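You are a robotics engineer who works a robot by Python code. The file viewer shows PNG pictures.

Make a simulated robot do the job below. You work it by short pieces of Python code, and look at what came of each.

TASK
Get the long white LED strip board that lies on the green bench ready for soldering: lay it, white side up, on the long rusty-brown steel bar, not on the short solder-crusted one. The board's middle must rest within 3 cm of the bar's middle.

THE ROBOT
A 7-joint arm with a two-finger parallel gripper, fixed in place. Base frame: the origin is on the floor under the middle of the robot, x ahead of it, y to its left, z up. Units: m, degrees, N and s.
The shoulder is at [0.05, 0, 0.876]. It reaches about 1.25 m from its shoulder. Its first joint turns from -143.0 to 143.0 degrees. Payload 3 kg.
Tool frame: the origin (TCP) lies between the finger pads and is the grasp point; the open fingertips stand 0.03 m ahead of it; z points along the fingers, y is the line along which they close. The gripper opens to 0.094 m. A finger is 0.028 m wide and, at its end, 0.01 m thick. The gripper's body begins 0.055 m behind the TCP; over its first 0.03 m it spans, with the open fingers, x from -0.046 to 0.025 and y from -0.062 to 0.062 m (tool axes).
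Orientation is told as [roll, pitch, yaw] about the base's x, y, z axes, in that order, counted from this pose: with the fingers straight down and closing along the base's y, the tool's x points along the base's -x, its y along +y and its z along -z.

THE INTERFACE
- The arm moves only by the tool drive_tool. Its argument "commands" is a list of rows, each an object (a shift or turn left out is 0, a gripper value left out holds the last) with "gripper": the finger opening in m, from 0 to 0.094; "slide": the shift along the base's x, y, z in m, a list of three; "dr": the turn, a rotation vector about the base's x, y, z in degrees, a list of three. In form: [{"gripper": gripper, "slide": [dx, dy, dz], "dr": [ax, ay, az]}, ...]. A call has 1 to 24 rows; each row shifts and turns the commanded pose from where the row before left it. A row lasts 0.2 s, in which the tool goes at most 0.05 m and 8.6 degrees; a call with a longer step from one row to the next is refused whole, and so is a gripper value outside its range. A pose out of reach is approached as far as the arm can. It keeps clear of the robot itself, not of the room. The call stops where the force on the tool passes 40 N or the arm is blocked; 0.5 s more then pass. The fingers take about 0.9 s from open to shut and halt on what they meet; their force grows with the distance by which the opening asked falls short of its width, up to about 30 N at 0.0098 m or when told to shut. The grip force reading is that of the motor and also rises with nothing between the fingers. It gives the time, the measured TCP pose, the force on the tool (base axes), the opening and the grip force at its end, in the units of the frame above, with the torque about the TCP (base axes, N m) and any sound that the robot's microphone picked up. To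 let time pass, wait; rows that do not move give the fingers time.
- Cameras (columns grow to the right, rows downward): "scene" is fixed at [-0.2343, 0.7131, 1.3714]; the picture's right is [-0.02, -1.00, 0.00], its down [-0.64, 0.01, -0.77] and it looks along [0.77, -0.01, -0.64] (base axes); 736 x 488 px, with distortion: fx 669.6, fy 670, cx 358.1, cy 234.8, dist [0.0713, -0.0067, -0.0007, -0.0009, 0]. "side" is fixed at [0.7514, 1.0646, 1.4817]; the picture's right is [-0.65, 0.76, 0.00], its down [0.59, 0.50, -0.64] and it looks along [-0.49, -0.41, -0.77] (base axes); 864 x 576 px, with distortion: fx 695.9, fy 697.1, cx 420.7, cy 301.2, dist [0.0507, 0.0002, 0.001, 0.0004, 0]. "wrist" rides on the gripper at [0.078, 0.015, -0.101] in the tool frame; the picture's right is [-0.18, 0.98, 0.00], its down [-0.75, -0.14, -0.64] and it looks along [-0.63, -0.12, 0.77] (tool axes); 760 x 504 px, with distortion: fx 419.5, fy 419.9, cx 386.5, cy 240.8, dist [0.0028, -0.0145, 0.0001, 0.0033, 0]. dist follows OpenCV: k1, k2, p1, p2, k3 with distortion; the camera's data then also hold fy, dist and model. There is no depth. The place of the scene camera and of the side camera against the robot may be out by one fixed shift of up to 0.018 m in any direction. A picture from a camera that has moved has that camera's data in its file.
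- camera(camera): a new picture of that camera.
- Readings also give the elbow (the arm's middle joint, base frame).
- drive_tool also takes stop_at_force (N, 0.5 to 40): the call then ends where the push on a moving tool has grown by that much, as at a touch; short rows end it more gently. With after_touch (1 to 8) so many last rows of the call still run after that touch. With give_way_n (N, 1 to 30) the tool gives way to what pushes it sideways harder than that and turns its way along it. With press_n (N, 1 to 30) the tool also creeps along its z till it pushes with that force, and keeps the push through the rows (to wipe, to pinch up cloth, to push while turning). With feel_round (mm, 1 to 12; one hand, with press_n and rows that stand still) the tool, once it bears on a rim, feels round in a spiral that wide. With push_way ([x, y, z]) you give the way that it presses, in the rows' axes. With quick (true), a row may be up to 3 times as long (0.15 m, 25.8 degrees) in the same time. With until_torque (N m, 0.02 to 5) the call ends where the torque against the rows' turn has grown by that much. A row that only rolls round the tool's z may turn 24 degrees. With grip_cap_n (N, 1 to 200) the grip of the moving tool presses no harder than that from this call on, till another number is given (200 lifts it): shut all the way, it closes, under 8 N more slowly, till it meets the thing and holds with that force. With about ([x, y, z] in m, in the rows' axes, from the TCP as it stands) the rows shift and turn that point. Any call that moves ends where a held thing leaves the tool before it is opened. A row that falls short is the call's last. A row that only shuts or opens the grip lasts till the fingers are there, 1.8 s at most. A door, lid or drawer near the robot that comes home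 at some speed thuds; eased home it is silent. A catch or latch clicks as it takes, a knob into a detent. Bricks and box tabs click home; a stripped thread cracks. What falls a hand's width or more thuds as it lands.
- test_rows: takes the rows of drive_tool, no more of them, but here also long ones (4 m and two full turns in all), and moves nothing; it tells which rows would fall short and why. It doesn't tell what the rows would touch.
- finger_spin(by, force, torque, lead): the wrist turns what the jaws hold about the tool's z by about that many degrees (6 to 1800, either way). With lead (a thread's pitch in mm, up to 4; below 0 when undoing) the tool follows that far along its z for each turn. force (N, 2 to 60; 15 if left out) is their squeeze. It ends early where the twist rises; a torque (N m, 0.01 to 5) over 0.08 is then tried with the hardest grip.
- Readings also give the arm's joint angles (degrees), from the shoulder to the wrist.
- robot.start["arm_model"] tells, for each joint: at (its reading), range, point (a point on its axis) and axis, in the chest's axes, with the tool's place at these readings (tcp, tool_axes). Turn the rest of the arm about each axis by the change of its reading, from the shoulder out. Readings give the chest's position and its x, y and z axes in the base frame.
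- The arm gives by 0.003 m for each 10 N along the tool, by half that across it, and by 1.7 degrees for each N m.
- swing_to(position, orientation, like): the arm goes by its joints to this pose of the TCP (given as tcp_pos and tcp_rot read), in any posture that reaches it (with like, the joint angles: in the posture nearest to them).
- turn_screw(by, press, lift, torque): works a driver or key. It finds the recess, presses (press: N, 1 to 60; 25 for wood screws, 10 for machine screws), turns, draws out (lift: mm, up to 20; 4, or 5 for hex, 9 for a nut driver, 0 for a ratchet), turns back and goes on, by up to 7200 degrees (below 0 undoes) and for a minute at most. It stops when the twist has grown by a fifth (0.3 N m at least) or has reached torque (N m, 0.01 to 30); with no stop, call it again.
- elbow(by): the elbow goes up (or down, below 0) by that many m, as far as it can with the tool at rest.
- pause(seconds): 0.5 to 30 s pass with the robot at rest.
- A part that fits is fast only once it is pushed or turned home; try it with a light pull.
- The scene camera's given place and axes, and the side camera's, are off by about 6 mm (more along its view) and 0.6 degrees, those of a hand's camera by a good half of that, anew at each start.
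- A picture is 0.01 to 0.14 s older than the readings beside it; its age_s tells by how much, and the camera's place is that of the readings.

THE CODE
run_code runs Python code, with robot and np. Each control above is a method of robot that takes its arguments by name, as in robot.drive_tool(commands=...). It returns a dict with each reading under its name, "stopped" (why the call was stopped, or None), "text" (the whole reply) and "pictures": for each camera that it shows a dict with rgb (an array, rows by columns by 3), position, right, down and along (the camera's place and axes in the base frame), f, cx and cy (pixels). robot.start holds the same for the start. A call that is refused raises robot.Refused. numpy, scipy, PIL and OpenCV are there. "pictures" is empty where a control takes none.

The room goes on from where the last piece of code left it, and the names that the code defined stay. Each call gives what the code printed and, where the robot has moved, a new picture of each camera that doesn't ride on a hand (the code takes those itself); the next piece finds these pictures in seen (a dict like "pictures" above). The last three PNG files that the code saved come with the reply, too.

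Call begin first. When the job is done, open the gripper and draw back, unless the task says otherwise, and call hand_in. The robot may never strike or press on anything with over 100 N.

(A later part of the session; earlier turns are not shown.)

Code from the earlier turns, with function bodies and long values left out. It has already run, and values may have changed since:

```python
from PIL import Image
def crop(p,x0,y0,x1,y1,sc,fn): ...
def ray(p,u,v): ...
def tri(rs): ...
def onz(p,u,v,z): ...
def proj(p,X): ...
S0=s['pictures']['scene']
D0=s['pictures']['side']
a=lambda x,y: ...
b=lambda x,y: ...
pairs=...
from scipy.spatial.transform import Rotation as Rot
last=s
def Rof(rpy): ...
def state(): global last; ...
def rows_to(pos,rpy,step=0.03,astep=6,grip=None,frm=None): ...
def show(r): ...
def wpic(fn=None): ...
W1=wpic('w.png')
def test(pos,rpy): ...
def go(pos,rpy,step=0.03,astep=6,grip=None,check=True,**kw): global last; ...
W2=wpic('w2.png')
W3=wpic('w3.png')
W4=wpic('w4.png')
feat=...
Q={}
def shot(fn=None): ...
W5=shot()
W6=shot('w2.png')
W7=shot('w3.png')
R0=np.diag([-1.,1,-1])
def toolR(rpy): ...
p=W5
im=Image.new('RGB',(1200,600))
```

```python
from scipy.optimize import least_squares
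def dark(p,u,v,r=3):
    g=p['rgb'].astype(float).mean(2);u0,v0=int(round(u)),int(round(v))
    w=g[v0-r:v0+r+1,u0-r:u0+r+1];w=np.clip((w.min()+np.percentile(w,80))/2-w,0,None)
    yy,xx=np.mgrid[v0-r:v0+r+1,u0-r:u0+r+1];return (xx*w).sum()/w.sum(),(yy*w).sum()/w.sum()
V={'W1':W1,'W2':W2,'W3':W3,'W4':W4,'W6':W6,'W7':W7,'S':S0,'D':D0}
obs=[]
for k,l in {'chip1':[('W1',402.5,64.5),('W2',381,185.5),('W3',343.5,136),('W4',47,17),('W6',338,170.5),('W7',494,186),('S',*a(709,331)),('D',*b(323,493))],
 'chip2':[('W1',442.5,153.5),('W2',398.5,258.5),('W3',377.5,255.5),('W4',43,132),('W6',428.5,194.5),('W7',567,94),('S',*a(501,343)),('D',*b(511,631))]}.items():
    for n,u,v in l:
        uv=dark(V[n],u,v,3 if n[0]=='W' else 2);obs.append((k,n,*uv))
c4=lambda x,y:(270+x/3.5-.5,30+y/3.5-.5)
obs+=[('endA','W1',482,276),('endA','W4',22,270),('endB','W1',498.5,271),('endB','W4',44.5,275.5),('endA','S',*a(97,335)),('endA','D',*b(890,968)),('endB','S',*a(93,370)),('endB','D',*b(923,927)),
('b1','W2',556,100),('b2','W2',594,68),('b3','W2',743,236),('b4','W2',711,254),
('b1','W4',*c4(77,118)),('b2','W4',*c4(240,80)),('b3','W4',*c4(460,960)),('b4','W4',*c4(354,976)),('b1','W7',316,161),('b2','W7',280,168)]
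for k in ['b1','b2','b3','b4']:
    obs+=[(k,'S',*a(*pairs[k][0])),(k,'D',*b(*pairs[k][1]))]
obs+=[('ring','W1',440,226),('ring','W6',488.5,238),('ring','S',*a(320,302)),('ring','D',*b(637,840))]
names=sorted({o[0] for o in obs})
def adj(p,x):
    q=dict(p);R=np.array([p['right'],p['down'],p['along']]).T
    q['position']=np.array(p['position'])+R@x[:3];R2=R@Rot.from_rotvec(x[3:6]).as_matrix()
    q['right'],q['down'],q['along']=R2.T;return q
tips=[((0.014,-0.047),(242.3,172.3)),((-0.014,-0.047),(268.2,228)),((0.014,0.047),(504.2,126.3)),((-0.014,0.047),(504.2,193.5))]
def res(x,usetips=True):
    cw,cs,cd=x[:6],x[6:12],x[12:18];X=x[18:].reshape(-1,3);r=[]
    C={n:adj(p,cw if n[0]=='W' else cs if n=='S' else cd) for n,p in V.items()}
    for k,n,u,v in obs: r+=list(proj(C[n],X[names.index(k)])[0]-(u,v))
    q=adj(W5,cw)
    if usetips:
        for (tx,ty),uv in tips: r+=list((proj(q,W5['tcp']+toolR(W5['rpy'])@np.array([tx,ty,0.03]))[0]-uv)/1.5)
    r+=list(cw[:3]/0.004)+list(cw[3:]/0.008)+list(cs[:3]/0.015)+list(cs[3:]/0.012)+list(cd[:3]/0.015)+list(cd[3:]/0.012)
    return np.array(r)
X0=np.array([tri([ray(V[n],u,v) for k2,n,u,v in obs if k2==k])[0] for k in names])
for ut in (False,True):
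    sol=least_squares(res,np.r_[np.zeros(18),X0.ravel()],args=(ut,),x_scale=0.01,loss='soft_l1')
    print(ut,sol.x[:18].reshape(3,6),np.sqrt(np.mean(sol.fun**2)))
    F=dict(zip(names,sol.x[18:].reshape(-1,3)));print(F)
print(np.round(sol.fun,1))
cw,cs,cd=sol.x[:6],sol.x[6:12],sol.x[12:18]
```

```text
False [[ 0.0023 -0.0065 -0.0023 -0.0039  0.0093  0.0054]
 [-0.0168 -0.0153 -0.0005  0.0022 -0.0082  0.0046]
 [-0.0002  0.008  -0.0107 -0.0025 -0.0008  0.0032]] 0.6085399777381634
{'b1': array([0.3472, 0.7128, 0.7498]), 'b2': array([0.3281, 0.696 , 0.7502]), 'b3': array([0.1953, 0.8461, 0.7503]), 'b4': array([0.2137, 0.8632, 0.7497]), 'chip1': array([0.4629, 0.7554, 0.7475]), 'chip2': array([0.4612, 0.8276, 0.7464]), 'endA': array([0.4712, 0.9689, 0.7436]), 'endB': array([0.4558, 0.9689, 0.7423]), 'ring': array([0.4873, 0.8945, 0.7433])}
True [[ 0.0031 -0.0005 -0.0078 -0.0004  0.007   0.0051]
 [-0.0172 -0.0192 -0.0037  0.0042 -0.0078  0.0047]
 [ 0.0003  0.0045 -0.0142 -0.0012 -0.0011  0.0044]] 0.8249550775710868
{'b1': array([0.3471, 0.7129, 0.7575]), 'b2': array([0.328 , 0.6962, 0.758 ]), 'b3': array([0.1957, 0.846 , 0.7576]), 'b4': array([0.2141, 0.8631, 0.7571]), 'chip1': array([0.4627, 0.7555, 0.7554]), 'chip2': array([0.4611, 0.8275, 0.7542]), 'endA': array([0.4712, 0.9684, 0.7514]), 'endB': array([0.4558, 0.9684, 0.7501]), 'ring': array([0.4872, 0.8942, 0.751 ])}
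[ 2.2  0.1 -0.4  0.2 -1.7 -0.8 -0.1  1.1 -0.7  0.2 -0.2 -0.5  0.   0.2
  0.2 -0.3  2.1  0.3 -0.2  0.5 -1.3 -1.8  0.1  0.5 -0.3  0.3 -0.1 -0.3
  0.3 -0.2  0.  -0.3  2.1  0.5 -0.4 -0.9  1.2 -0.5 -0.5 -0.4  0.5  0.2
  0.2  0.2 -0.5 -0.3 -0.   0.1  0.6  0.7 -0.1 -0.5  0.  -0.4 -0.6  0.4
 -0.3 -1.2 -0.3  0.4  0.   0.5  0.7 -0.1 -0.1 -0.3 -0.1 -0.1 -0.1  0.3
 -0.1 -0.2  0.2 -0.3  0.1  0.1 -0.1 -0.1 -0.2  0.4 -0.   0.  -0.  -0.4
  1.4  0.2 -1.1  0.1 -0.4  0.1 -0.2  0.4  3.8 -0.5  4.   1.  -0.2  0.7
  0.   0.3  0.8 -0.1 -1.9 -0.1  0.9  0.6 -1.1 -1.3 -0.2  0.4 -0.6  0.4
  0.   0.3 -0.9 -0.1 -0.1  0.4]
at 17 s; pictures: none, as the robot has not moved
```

```python
zt=0.753
for n,uvs in [('W2',[(339,95),(366,90),(344,86),(357,84)]),('W6',[(245,139),(240,160)])]:
    print(n,[onz(adj(V[n],cw),*uv,zt) for uv in uvs])
go([0.44,0.74,0.86],[0,0,91],astep=8,grip=0.045)
for y in (0.76,0.77,0.78,0.79):
    for z in (0.778,0.81):
        print(y,z,test([0.467,y,z],[0,0,91])[:90])
for ax in (3,5,8,10):
    rpy=(Rot.from_euler('x',ax,degrees=True)*Rof([0,0,91])).as_euler('xyz',degrees=True)
    print(ax,[(y,'every' in test([0.467,y,0.78],rpy)) for y in (0.78,0.79,0.80,0.81,0.82)])
```

```text
W2 [array([0.4767, 0.6888, 0.753 ]), array([0.4598, 0.6886, 0.753 ]), array([0.4724, 0.684 , 0.753 ]), array([0.4645, 0.6841, 0.753 ])]
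W6 [array([0.461 , 0.6876, 0.753 ]), array([0.4789, 0.6863, 0.753 ])]
{'t': 20.9, 'stopped': None, 'tcp_pos': [0.4379, 0.7413, 0.8632], 'tcp_rot': [-0.1, 0.0, 91.4], 'wrist_force': [-0.5, 0.5, -0.6], 'moment': [0.0, 0.0, 0.03], 'finger_gap': 0.0447, 'gripper_force': 0.1}
0.76 0.778 every row is in reach
0.76 0.81 every row is in reach
0.77 0.778 every row is in reach
0.77 0.81 every row is in reach
0.78 0.778 would fall short: row 1 (row 1: the arm can't take that pose from this posture; short by 0
0.78 0.81 would fall short: row 1 (row 1: the arm can't take that pose from this posture; short by 0
0.79 0.778 would fall short: row 1 (row 1: the arm can't take that pose from this posture; short by 0
0.79 0.81 would fall short: row 1 (row 1: the arm can't take that pose from this posture; short by 0
3 [(0.78, True), (0.79, False), (0.8, False), (0.81, False), (0.82, False)]
5 [(0.78, True), (0.79, True), (0.8, False), (0.81, False), (0.82, False)]
8 [(0.78, True), (0.79, True), (0.8, True), (0.81, False), (0.82, False)]
10 [(0.78, True), (0.79, True), (0.8, True), (0.81, True), (0.82, False)]
at 21 s; pictures: scene, side
```

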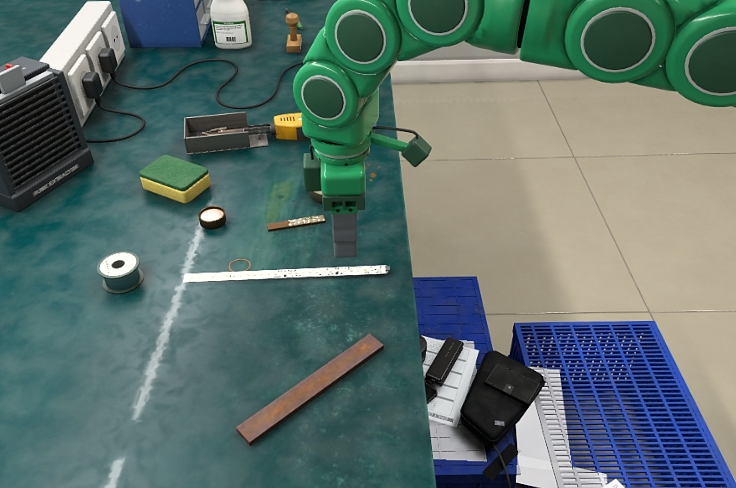

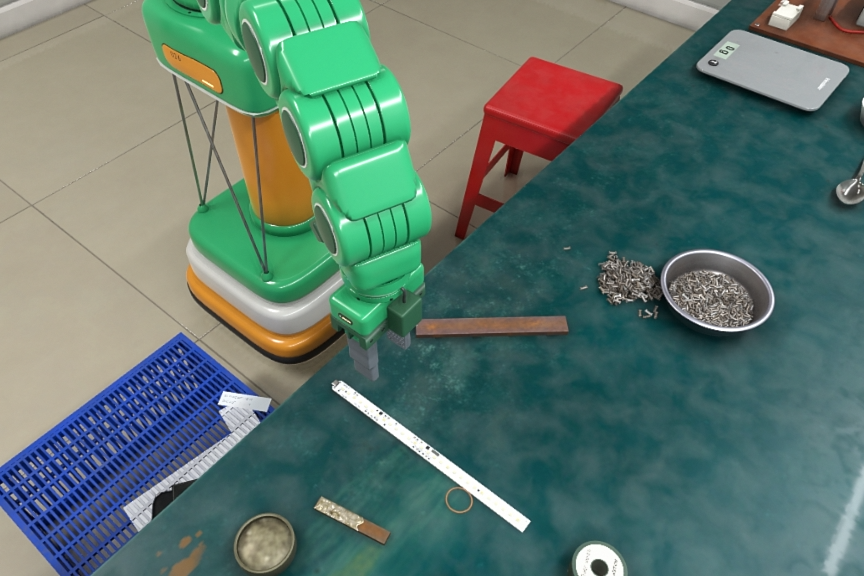

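```python
go([0.4675,0.766,0.825],[0,0,91],step=0.015)
go([0.4675,0.766,0.80],[0,0,91],step=0.01,stop_at_force=4)
W8=shot('w.png');show(last);print(last['joint angles'])
def edges(p,z,rows,cols,thr=200):
    q=adj(p,cw);g=p['rgb'].astype(float).min(2);L=[];Rr=[]
    for v in rows:
        w=np.where(g[v,cols[0]:cols[1]]>thr)[0]
        if len(w)>5:
            L.append(onz(q,cols[0]+w[0]-.5,v,z));Rr.append(onz(q,cols[0]+w[-1]+.5,v,z))
    return np.array(L),np.array(Rr)
for z in (0.746,0.752):
    L,Rr=edges(W8,z,range(10,300,30),(280,470),180);print(np.c_[L[:,:2],Rr[:,:2]])
```

```text
{'t': 22.2, 'stopped': None, 'tcp_pos': [0.4677, 0.765, 0.8246], 'tcp_rot': [0.2, 0.0, 90.8], 'wrist_force': [-0.2, 0.1, -0.1], 'moment': [0.01, 0.03, 0.0], 'finger_gap': 0.0447, 'gripper_force': 0.0}
{'t': 23.6, 'stopped': None, 'tcp_pos': [0.468, 0.7677, 0.7999], 'tcp_rot': [-0.1, 0.1, 90.9], 'wrist_force': [-0.1, 0.1, -0.2], 'moment': [0.01, 0.02, 0.01], 'finger_gap': 0.0447, 'gripper_force': 0.2}
{'t': 24.1, 'stopped': None, 'tcp_pos': [0.4681, 0.7675, 0.7999], 'tcp_rot': [-0.1, 0.2, 90.9], 'wrist_force': [0.1, 0.1, 0.3], 'moment': [-0.01, -0.03, -0.01], 'finger_gap': 0.0447, 'gripper_force': 0.1}
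[-60.3, 31.2, -0.8, -3.5, -0.2, 33.5, -28.9]
[[0.4767 0.7112 0.4597 0.7142]
 [0.4768 0.7207 0.4598 0.7237]
 [0.4765 0.7312 0.4595 0.7342]
 [0.4762 0.7427 0.4592 0.7457]
 [0.4759 0.7552 0.4588 0.7582]
 [0.4756 0.769  0.4585 0.7721]
 [0.4752 0.7844 0.4581 0.7874]
 [0.4748 0.8015 0.4576 0.8045]
 [0.4744 0.8206 0.4576 0.8236]
 [0.4739 0.8423 0.4571 0.8453]]
[[0.4757 0.7101 0.4594 0.713 ]
 [0.4758 0.7194 0.4594 0.7223]
 [0.4755 0.7295 0.4591 0.7323]
 [0.4752 0.7405 0.4588 0.7434]
 [0.475  0.7525 0.4585 0.7554]
 [0.4746 0.7659 0.4581 0.7688]
 [0.4743 0.7806 0.4578 0.7835]
 [0.4739 0.797  0.4573 0.8   ]
 [0.4735 0.8155 0.4573 0.8183]
 [0.473  0.8363 0.4568 0.8392]]
at 24 s; pictures: scene, side, w.png
```

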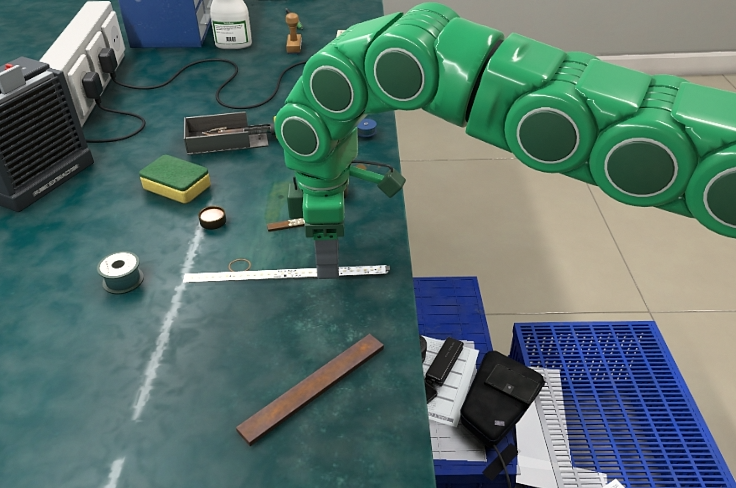

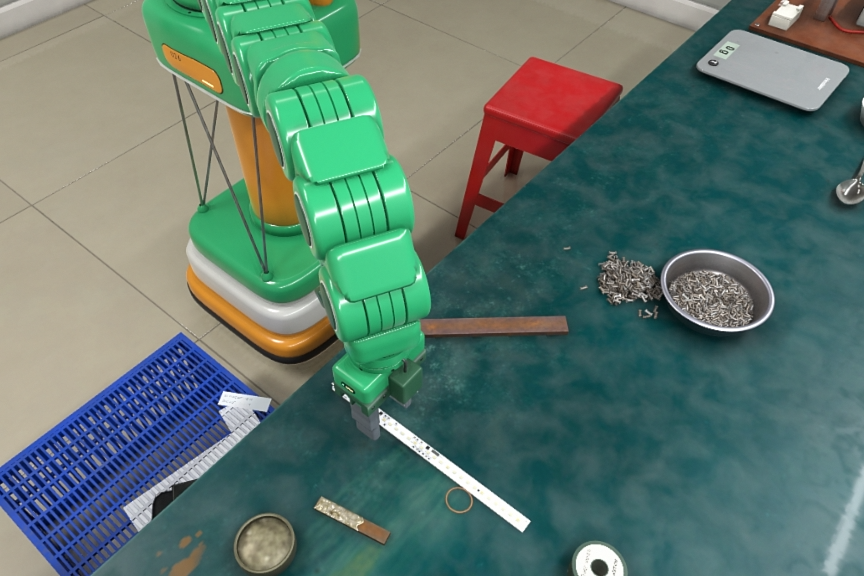

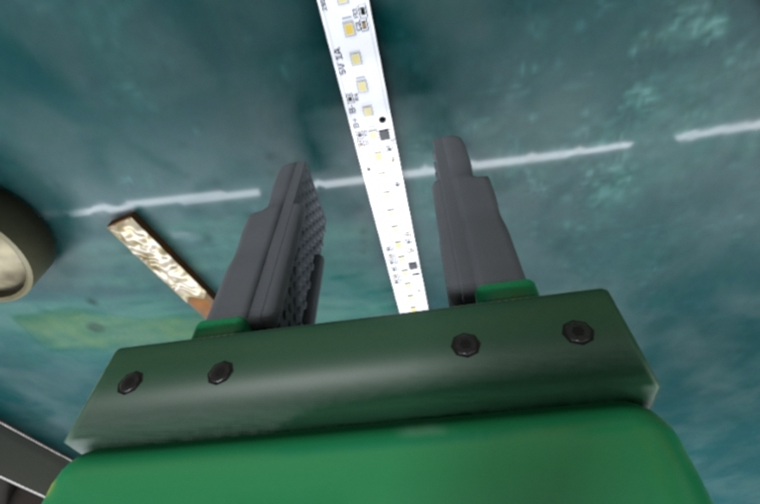

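```python
go([0.4668,0.7675,0.792],[0,0,91.3],step=0.004,grip=0.034,stop_at_force=3)
last=robot.drive_tool(commands=[{'slide':[0,0,-0.001]}]*24,stop_at_force=2.5);print(last['text'])
W9=shot('w.png');print(last['text'])
```

```text
{'t': 25.2, 'stopped': None, 'tcp_pos': [0.4671, 0.7669, 0.7897], 'tcp_rot': [-0.1, -0.2, 91.4], 'wrist_force': [0.5, 0.1, 0.1], 'moment': [0.0, -0.02, -0.06], 'finger_gap': 0.0338, 'gripper_force': 0.0}
t: 28.6
tcp_pos: [0.4666, 0.7683, 0.7801]
tcp_rot: [0.0, -0.2, 91.4]
wrist_force: [-0.5, 0.1, 1.8]
moment: [-0.01, 0.04, 0.01]
finger_gap: 0.0338
gripper_force: 0.0
joint angles: [-59.8, 31.0, -1.2, -2.4, 0.0, 32.0, -29.3]
elbow: [0.3419, 0.5298, 1.0604]
joints allow a turn about the tool's z of: [200.0, -140.0]
chest position: [0.0001, 0.0006, 0.9609]
chest axes: [[1.0, 0.0, -0.0001], [0.0, 1.0, -0.0001], [0.0001, 0.0001, 1.0]]
stopped in row 14: the force on the tool changed by as much as was asked; the commanded pose now lies on the row's line, as far along as the tool got
t: 29.1
tcp_pos: [0.4666, 0.7683, 0.7801]
tcp_rot: [0.0, -0.2, 91.4]
wrist_force: [-0.2, 0.0, 0.6]
mean force: [0.14, 0.12, 1.09]
moment: [-0.04, 0.0, -0.02]
finger_gap: 0.0338
gripper_force: 0.1
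joint angles: [-59.8, 31.0, -1.2, -2.4, 0.0, 32.0, -29.3]
elbow: [0.3419, 0.5298, 1.0604]
chest position: [0.0001, 0.0006, 0.9609]
chest axes: [[1.0, 0.0, -0.0001], [0.0, 1.0, -0.0001], [0.0001, 0.0001, 1.0]]
at 29 s; pictures: scene, side, w.png
```

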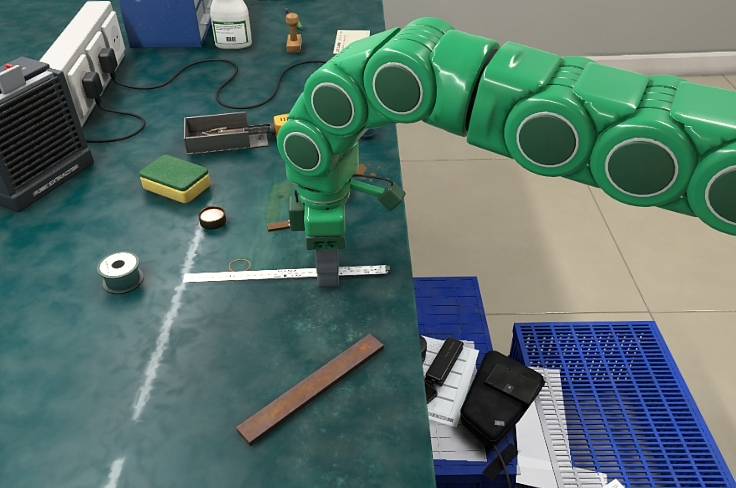

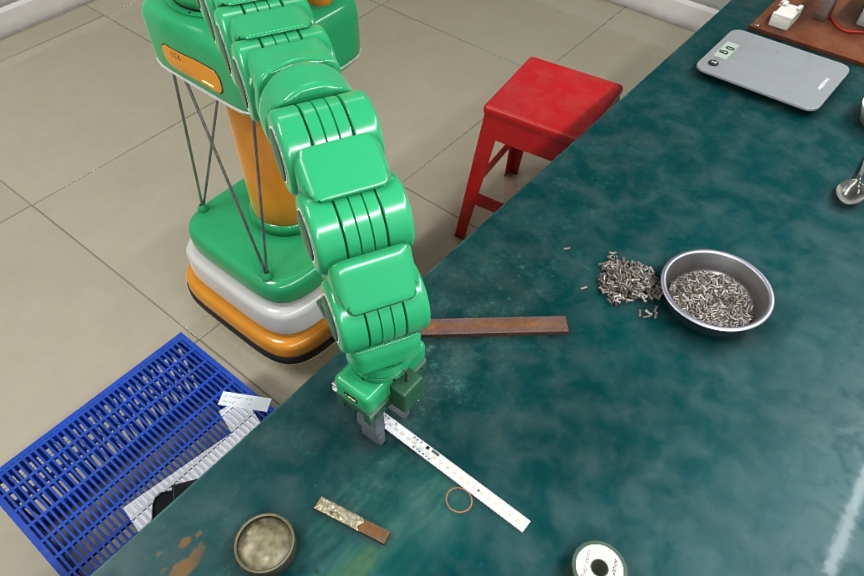

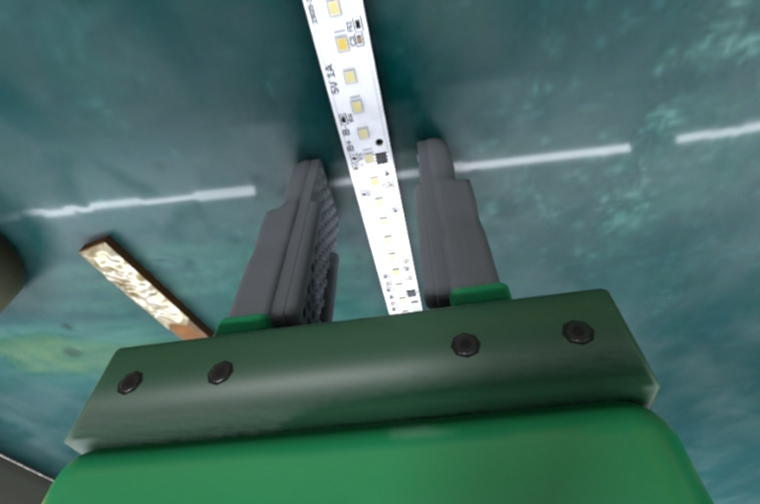

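```python
last=robot.drive_tool(commands=[{'gripper':0.0}]+[{}]*4,grip_cap_n=16);print(last['text'])
W10=shot('w.png');show(last)
```

```text
t: 31.0
tcp_pos: [0.4665, 0.7663, 0.7811]
tcp_rot: [0.0, -0.1, 91.4]
wrist_force: [-0.4, -0.7, 1.1]
mean force: [-0.11, 0.16, 1.04]
moment: [-0.03, -0.02, -0.03]
finger_gap: 0.0153
gripper_force: 15.3
joint angles: [-59.7, 31.0, -1.2, -2.3, 0.0, 32.0, -29.3]
elbow: [0.3423, 0.5307, 1.064]
joints allow a turn about the tool's z of: [200.0, -140.0]
chest position: [0.0001, 0.0006, 0.9609]
chest axes: [[1.0, 0.0, 0.0], [0.0, 1.0, -0.0001], [0.0, 0.0001, 1.0]]
{'t': 31.5, 'stopped': None, 'tcp_pos': [0.4666, 0.7663, 0.7811], 'tcp_rot': [0.0, -0.1, 91.4], 'wrist_force': [0.1, -0.3, 1.1], 'moment': [-0.02, 0.01, 0.0], 'finger_gap': 0.0153, 'gripper_force': 15.1}
at 32 s; pictures: scene, side, w.png
```

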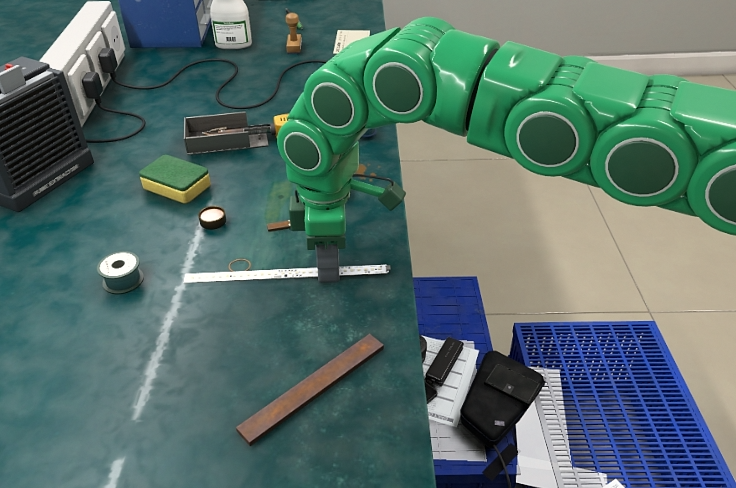

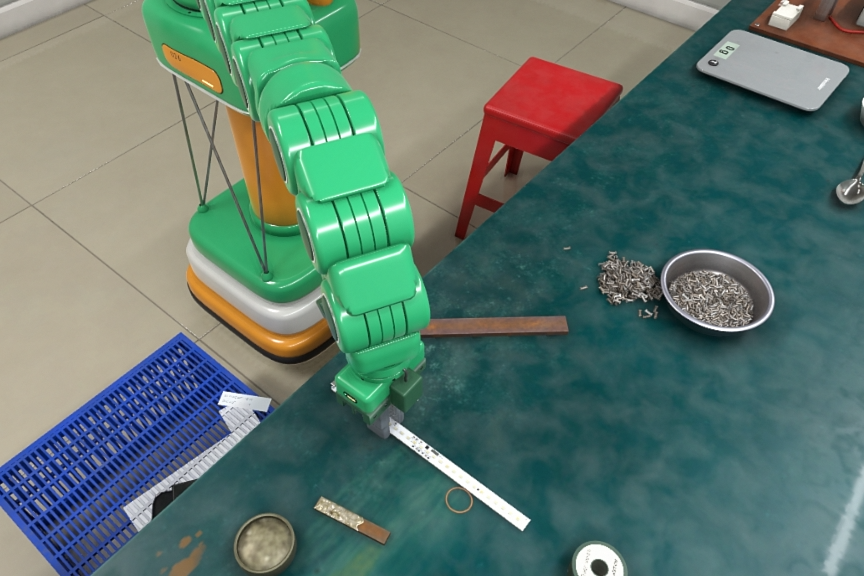

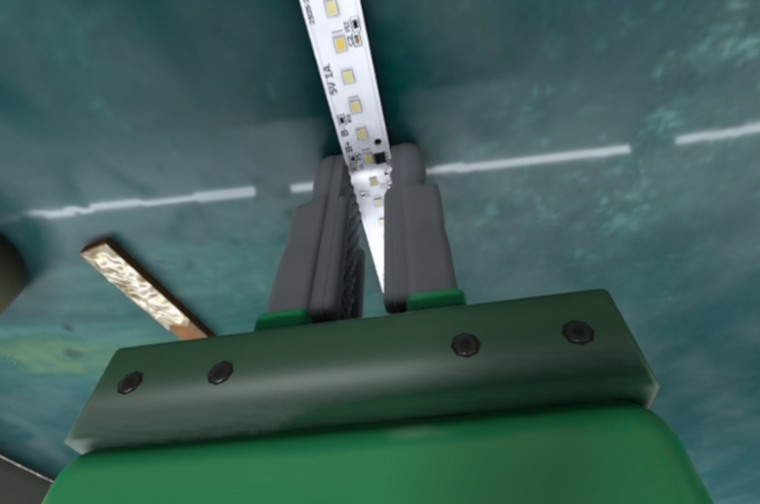

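```python
G0=dict(last)
go([0.4660,0.7650,0.806],[0,0,91.4],step=0.002)
W11=shot('w.png');show(last)
Sx=robot.camera(camera='scene')['pictures']['scene'];Dx=robot.camera(camera='side')['pictures']['side']
crop(Sx,160,210,420,310,4,'a.png');crop(Dx,310,350,560,560,4,'b.png')
```

```text
{'t': 34.4, 'stopped': None, 'tcp_pos': [0.466, 0.7656, 0.8039], 'tcp_rot': [0.0, -0.1, 91.4], 'wrist_force': [0.6, -0.8, -0.1], 'moment': [0.02, -0.01, 0.01], 'finger_gap': 0.0153, 'gripper_force': 15.0}
{'t': 34.9, 'stopped': None, 'tcp_pos': [0.4659, 0.7657, 0.8036], 'tcp_rot': [0.0, -0.1, 91.4], 'wrist_force': [0.2, 0.3, -0.2], 'moment': [-0.03, 0.01, 0.03], 'finger_gap': 0.0153, 'gripper_force': 14.7}
at 35 s; pictures: scene, side, w.png, a.png, b.png
```

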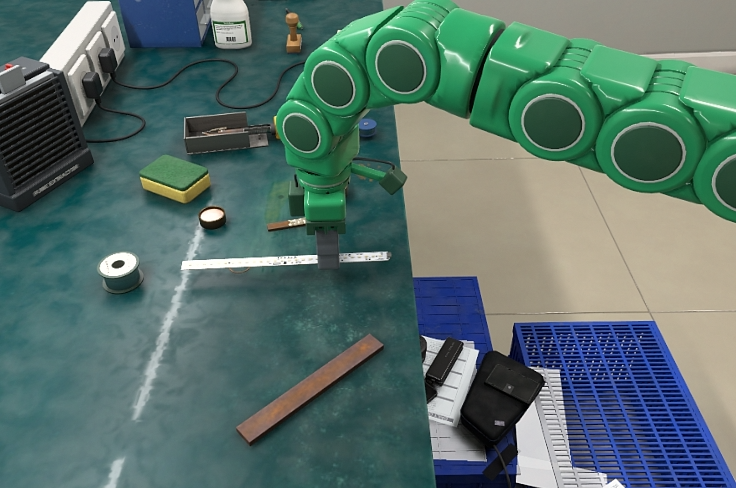

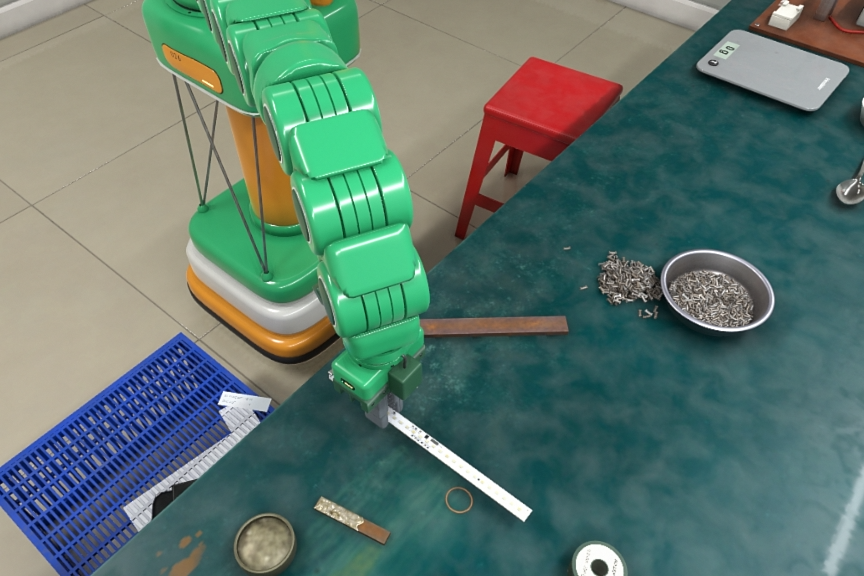

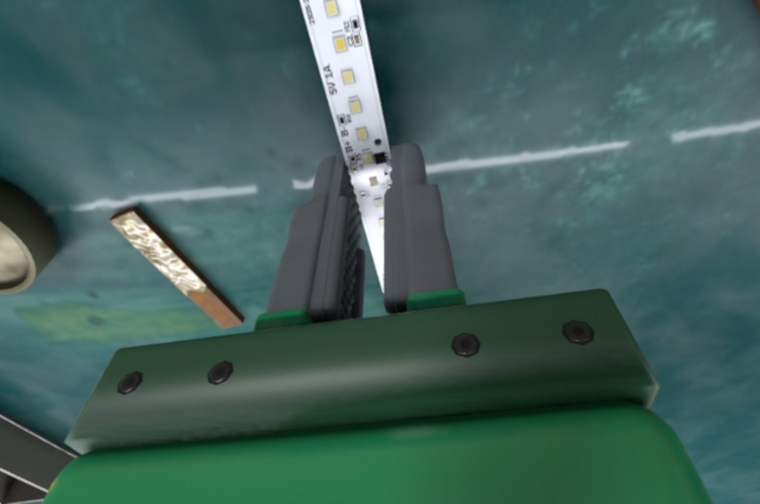

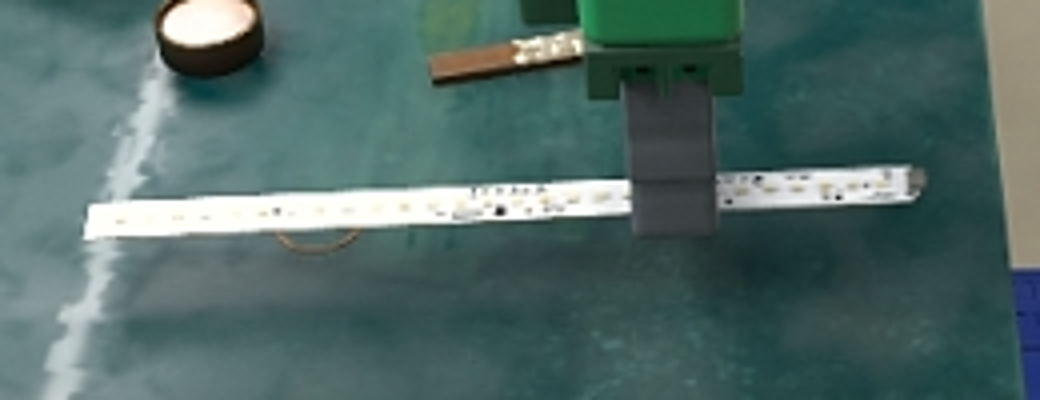

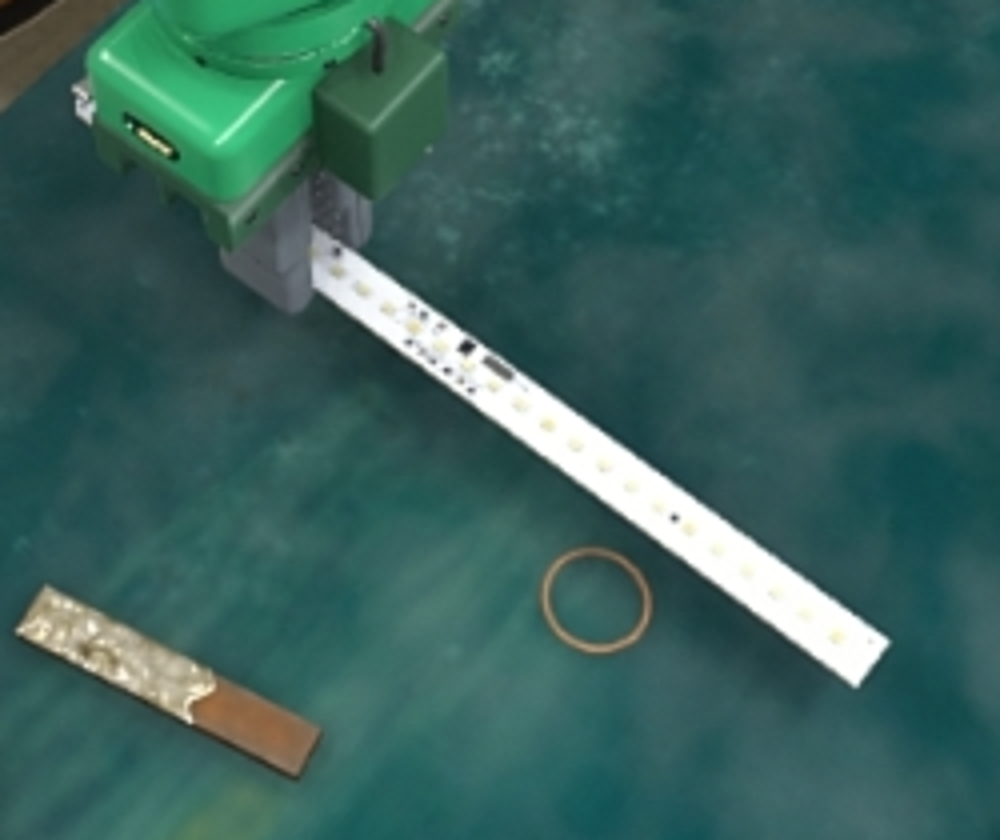

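```python
Sa,Da=adj(S0,cs),adj(D0,cd)
print('pile',onz(Da,605,285,0.75),'bowl',onz(Da,662,285,0.78))
bc=np.mean([F[k] for k in('b1','b2','b3','b4')],0);bd=(F['b3']+F['b4']-F['b1']-F['b2'])[:2];bd/=np.linalg.norm(bd)
yawb=np.degrees(np.arctan2(bd[1],bd[0]));tgt=bc[:2]-0.0597*bd;print(bc,yawb,tgt)
go([tgt[0],tgt[1],0.812],[0,0,yawb],step=0.008,astep=2)
W12=shot('w.png');show(last)
```

```text
pile [0.1073 0.8567 0.75  ] bowl [0.0853 0.9234 0.78  ]
[0.2712 0.7795 0.7576] 131.48681635940923 [0.3108 0.7348]
{'t': 39.6, 'stopped': None, 'tcp_pos': [0.313, 0.7351, 0.8128], 'tcp_rot': [-0.1, 0.0, 131.6], 'wrist_force': [0.2, -0.5, 0.1], 'moment': [-0.05, 0.0, -0.02], 'finger_gap': 0.0153, 'gripper_force': 14.8}
{'t': 40.1, 'stopped': None, 'tcp_pos': [0.3131, 0.735, 0.8128], 'tcp_rot': [0.0, 0.0, 131.6], 'wrist_force': [0.3, -0.7, -0.5], 'moment': [0.01, -0.02, -0.02], 'finger_gap': 0.0153, 'gripper_force': 14.4}
at 40 s; pictures: scene, side, w.png
```

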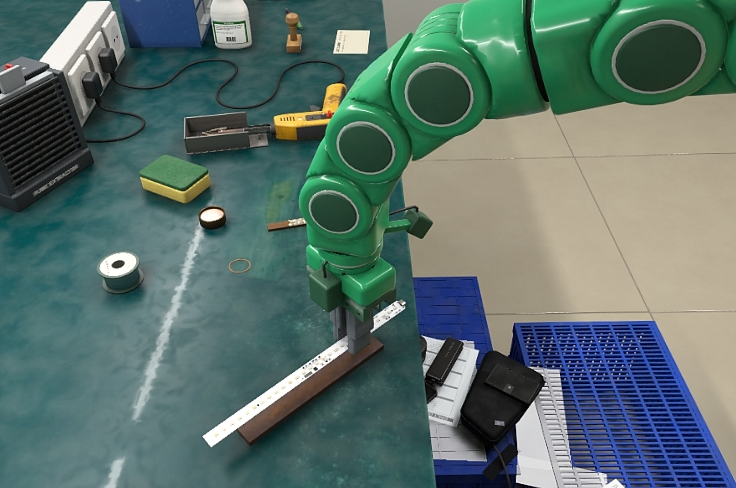

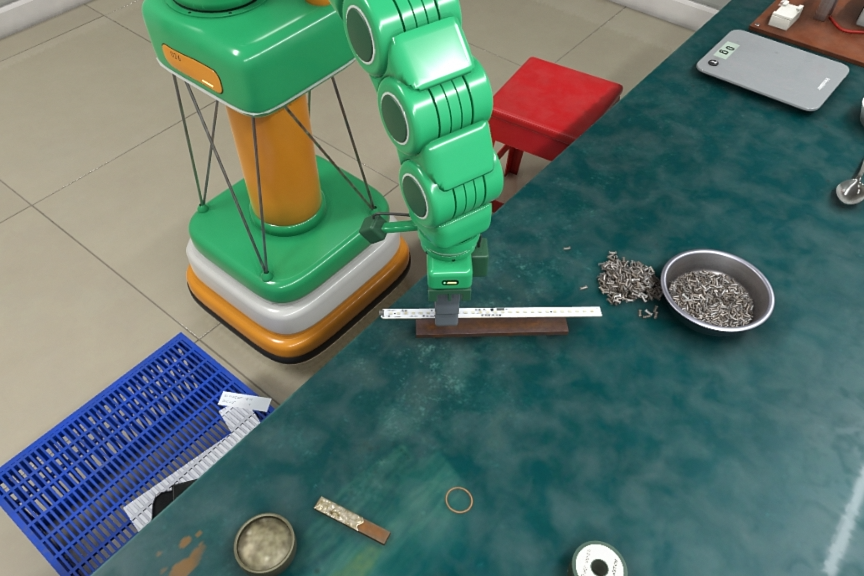

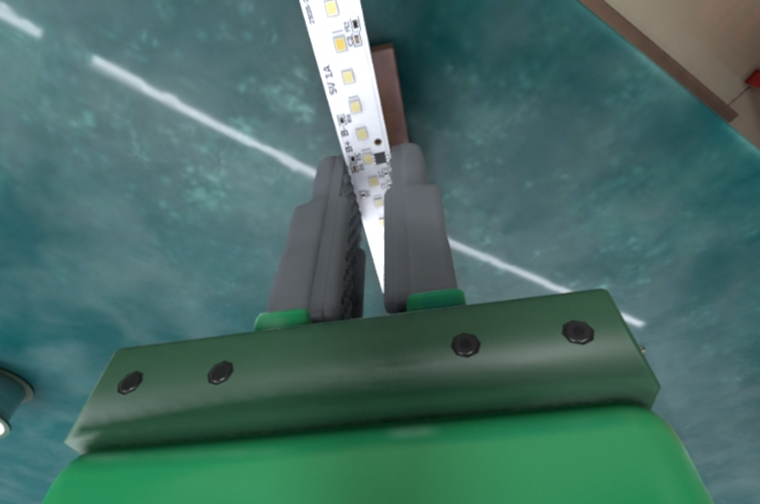

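```python
go([tgt[0],tgt[1],0.793],[0,0,yawb],step=0.002,stop_at_force=2.5)
W13=shot('w.png');show(last)
Sx=robot.camera(camera='scene')['pictures']['scene'];Dx=robot.camera(camera='side')['pictures']['side']
crop(Sx,190,290,430,470,4,'a.png');crop(Dx,370,280,620,360,5,'b.png')
```

```text
{'t': 42.4, 'stopped': None, 'tcp_pos': [0.3099, 0.7345, 0.7931], 'tcp_rot': [0.0, 0.0, 131.6], 'wrist_force': [0.3, 0.5, 0.7], 'moment': [0.02, 0.01, 0.0], 'finger_gap': 0.0153, 'gripper_force': 15.0}
{'t': 42.9, 'stopped': None, 'tcp_pos': [0.3099, 0.7345, 0.7932], 'tcp_rot': [0.0, 0.0, 131.6], 'wrist_force': [-0.2, -0.3, -0.4], 'moment': [0.01, 0.0, -0.04], 'finger_gap': 0.0153, 'gripper_force': 15.2}
at 43 s; pictures: scene, side, w.png, a.png, b.png
```

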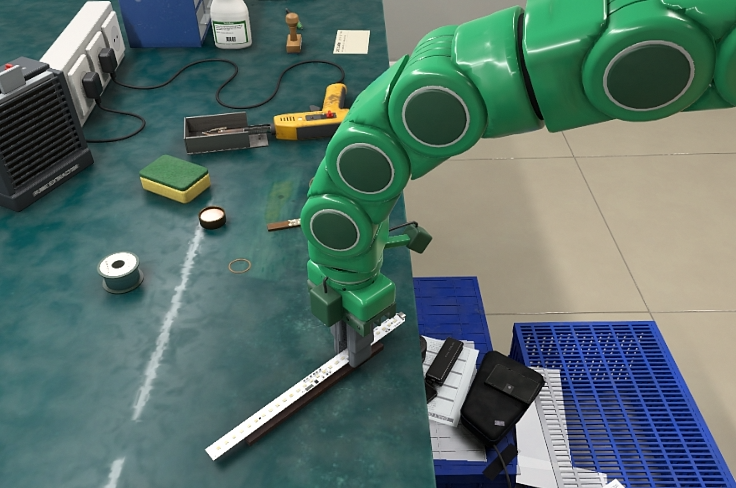

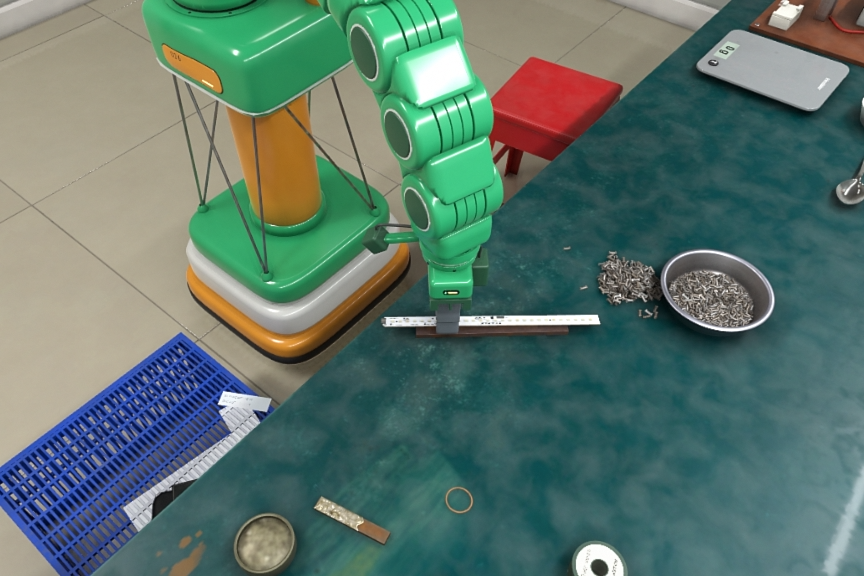

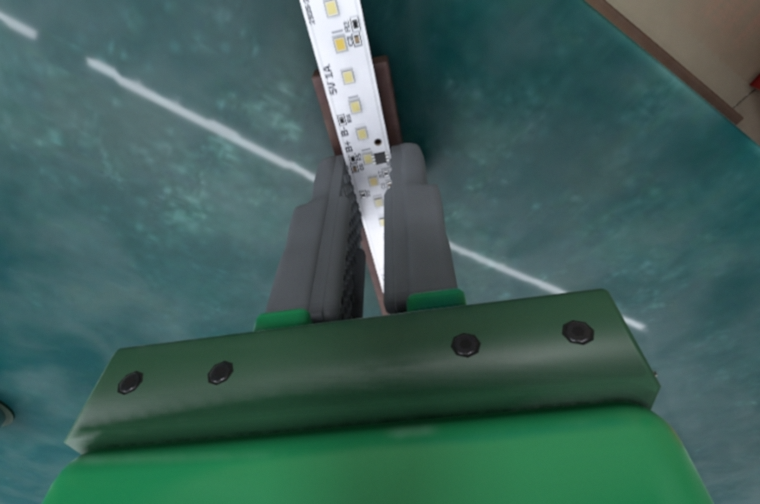

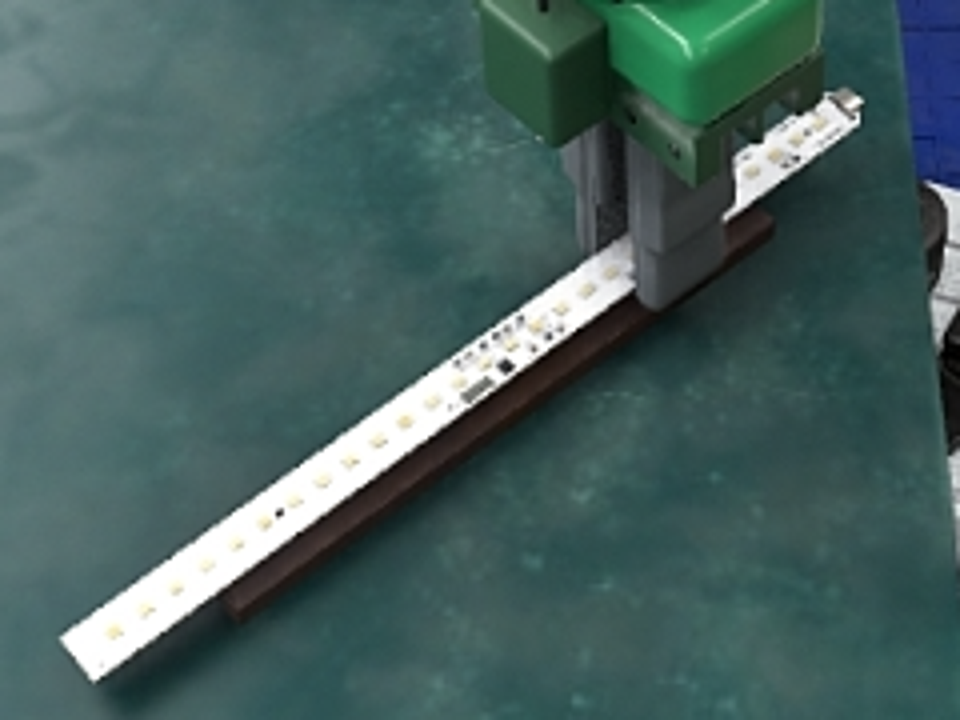

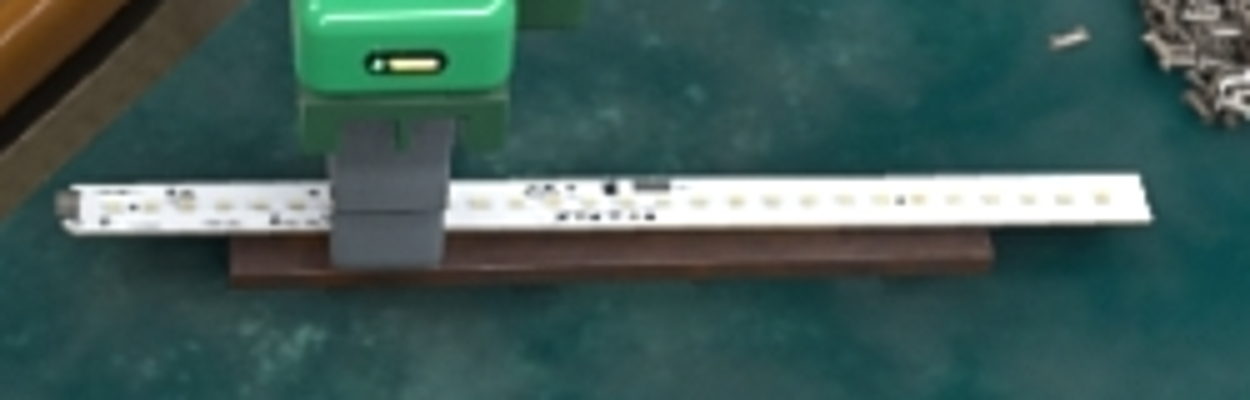

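```python
last=robot.drive_tool(commands=[{'slide':[0,0,-0.0006]}]*20,stop_at_force=2);print(last['text'])
W14=shot('w.png');print(last['text'])
Sx=robot.camera(camera='scene')['pictures']['scene'];Dx=robot.camera(camera='side')['pictures']['side']
crop(Sx,190,290,430,470,4,'a.png');crop(Dx,370,280,620,360,5,'b.png')
```

```text
t: 45.4
tcp_pos: [0.3092, 0.7348, 0.7885]
tcp_rot: [0.0, 0.0, 131.6]
wrist_force: [-0.3, -0.2, 1.0]
moment: [-0.02, 0.01, -0.01]
finger_gap: 0.0153
gripper_force: 14.8
joint angles: [-55.2, 22.6, -11.6, 11.0, 9.3, 22.2, -58.4]
elbow: [0.2429, 0.5168, 1.1774]
joints allow a turn about the tool's z of: [230.0, -120.0]
chest position: [0.0001, 0.0006, 0.9609]
chest axes: [[1.0, 0.0, 0.0], [0.0, 1.0, -0.0001], [0.0, 0.0001, 1.0]]
stopped in row 10: the force on the tool changed by as much as was asked; the commanded pose now lies on the row's line, as far along as the tool got
t: 45.9
tcp_pos: [0.3093, 0.7348, 0.7885]
tcp_rot: [0.0, 0.0, 131.6]
wrist_force: [-0.3, 0.1, 1.2]
mean force: [-0.58, -0.16, 0.8]
moment: [-0.02, 0.02, -0.05]
finger_gap: 0.0154
gripper_force: 14.4
joint angles: [-55.2, 22.6, -11.6, 11.0, 9.3, 22.2, -58.4]
elbow: [0.2429, 0.5168, 1.1774]
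chest position: [0.0001, 0.0006, 0.9609]
chest axes: [[1.0, 0.0, 0.0], [0.0, 1.0, -0.0001], [0.0, 0.0001, 1.0]]
at 46 s; pictures: scene, side, w.png, a.png, b.png
```

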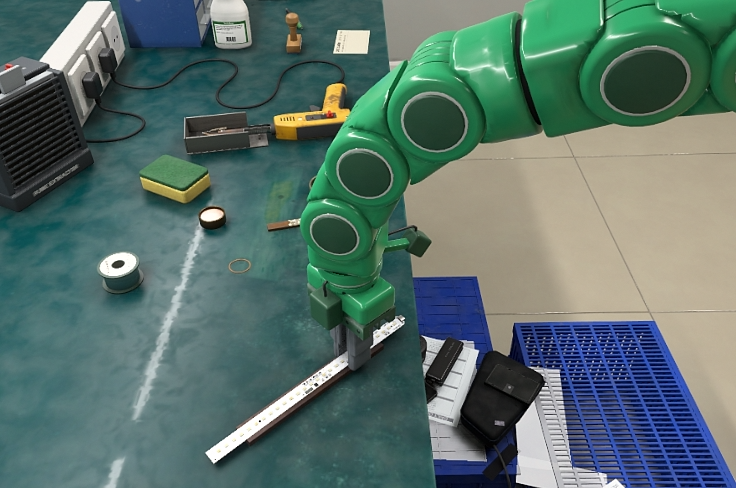

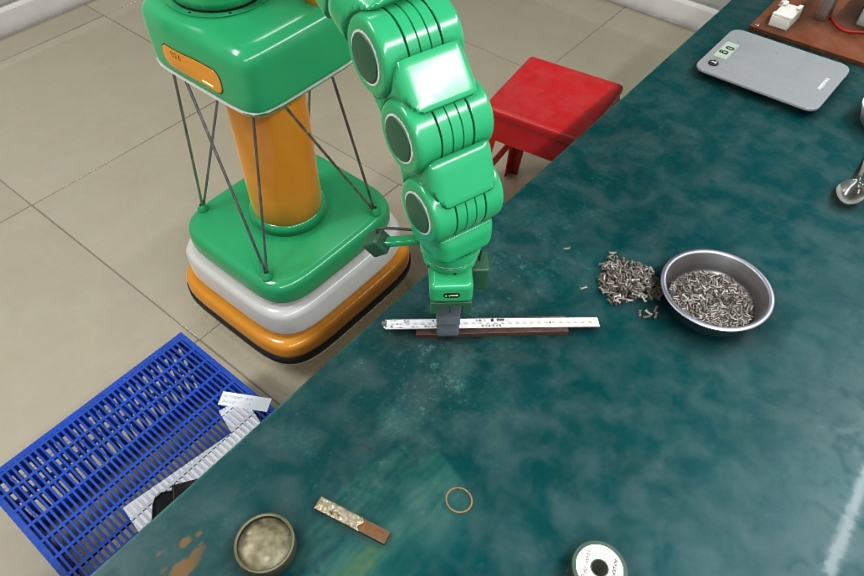

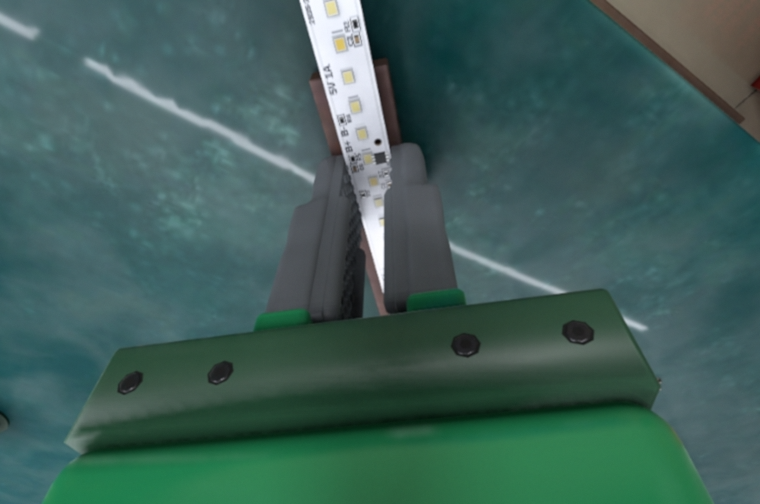

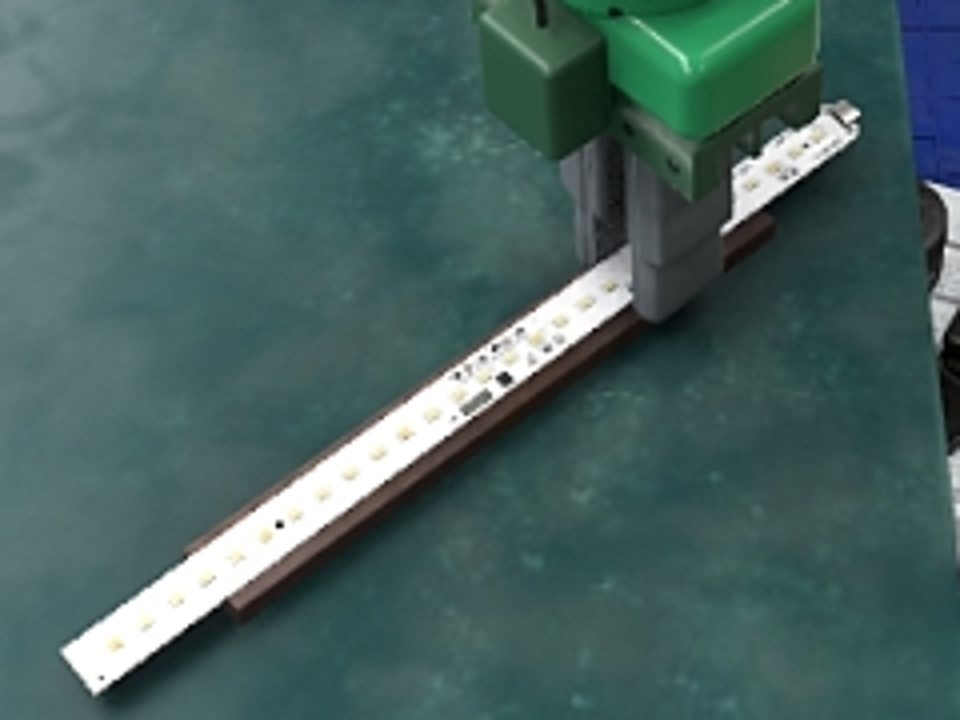

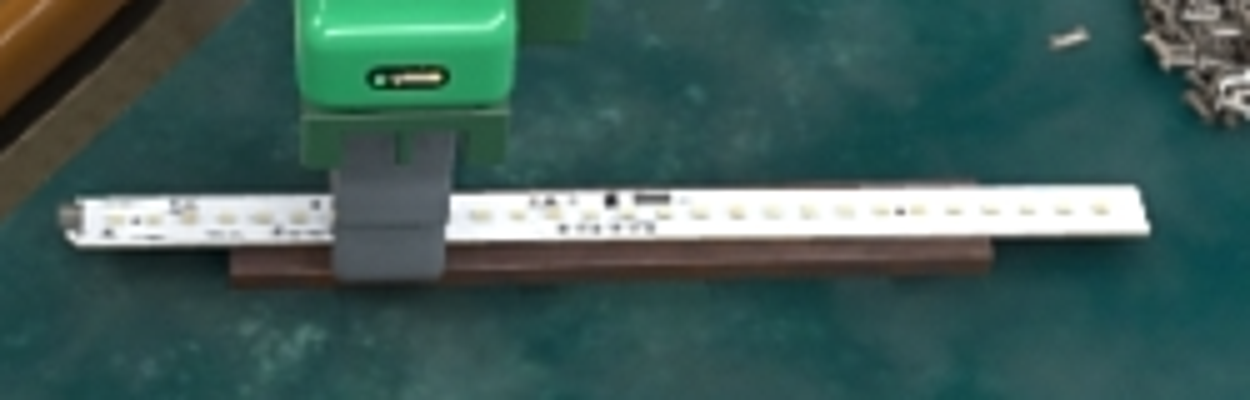

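```python
last=robot.drive_tool(commands=[{'gripper':0.02},{},{'gripper':0.026},{},{'gripper':0.04},{},{}]);print(last['text'])
last=robot.drive_tool(commands=[{'slide':[0,0,0.003]}]*4+[{'slide':[0,0,0.015]}]*5);show(last)
go([0.31,0.70,0.90],[0,0,yawb],grip=0.094)
W15=shot('w.png')
Sx=robot.camera(camera='scene')['pictures']['scene'];Dx=robot.camera(camera='side')['pictures']['side']
crop(Sx,190,290,430,470,4,'a.png');crop(Dx,370,280,620,360,5,'b.png')
```

```text
t: 47.5
tcp_pos: [0.3103, 0.734, 0.7886]
tcp_rot: [0.0, 0.0, 131.6]
wrist_force: [0.5, -0.1, 0.2]
mean force: [0.22, -0.02, 0.61]
moment: [-0.01, -0.01, 0.0]
finger_gap: 0.0403
gripper_force: 0.2
joint angles: [-55.1, 22.6, -11.6, 11.1, 9.3, 22.2, -58.4]
elbow: [0.2429, 0.5168, 1.1774]
joints allow a turn about the tool's z of: [230.0, -120.0]
chest position: [0.0001, 0.0006, 0.9609]
chest axes: [[1.0, 0.0, -0.0001], [0.0, 1.0, -0.0001], [0.0001, 0.0001, 1.0]]
{'t': 49.7, 'stopped': None, 'tcp_pos': [0.3093, 0.7331, 0.8754], 'tcp_rot': [-0.1, 0.0, 131.6], 'wrist_force': [-0.2, -0.5, -0.4], 'moment': [-0.01, -0.01, -0.01], 'finger_gap': 0.0403, 'gripper_force': 0.1}
{'t': 50.6, 'stopped': None, 'tcp_pos': [0.3092, 0.7011, 0.8999], 'tcp_rot': [0.1, -0.1, 131.5], 'wrist_force': [1.3, -0.1, -0.2], 'moment': [0.02, 0.01, -0.03], 'finger_gap': 0.0937, 'gripper_force': 0.1}
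at 51 s; pictures: scene, side, w.png, a.png, b.png
```

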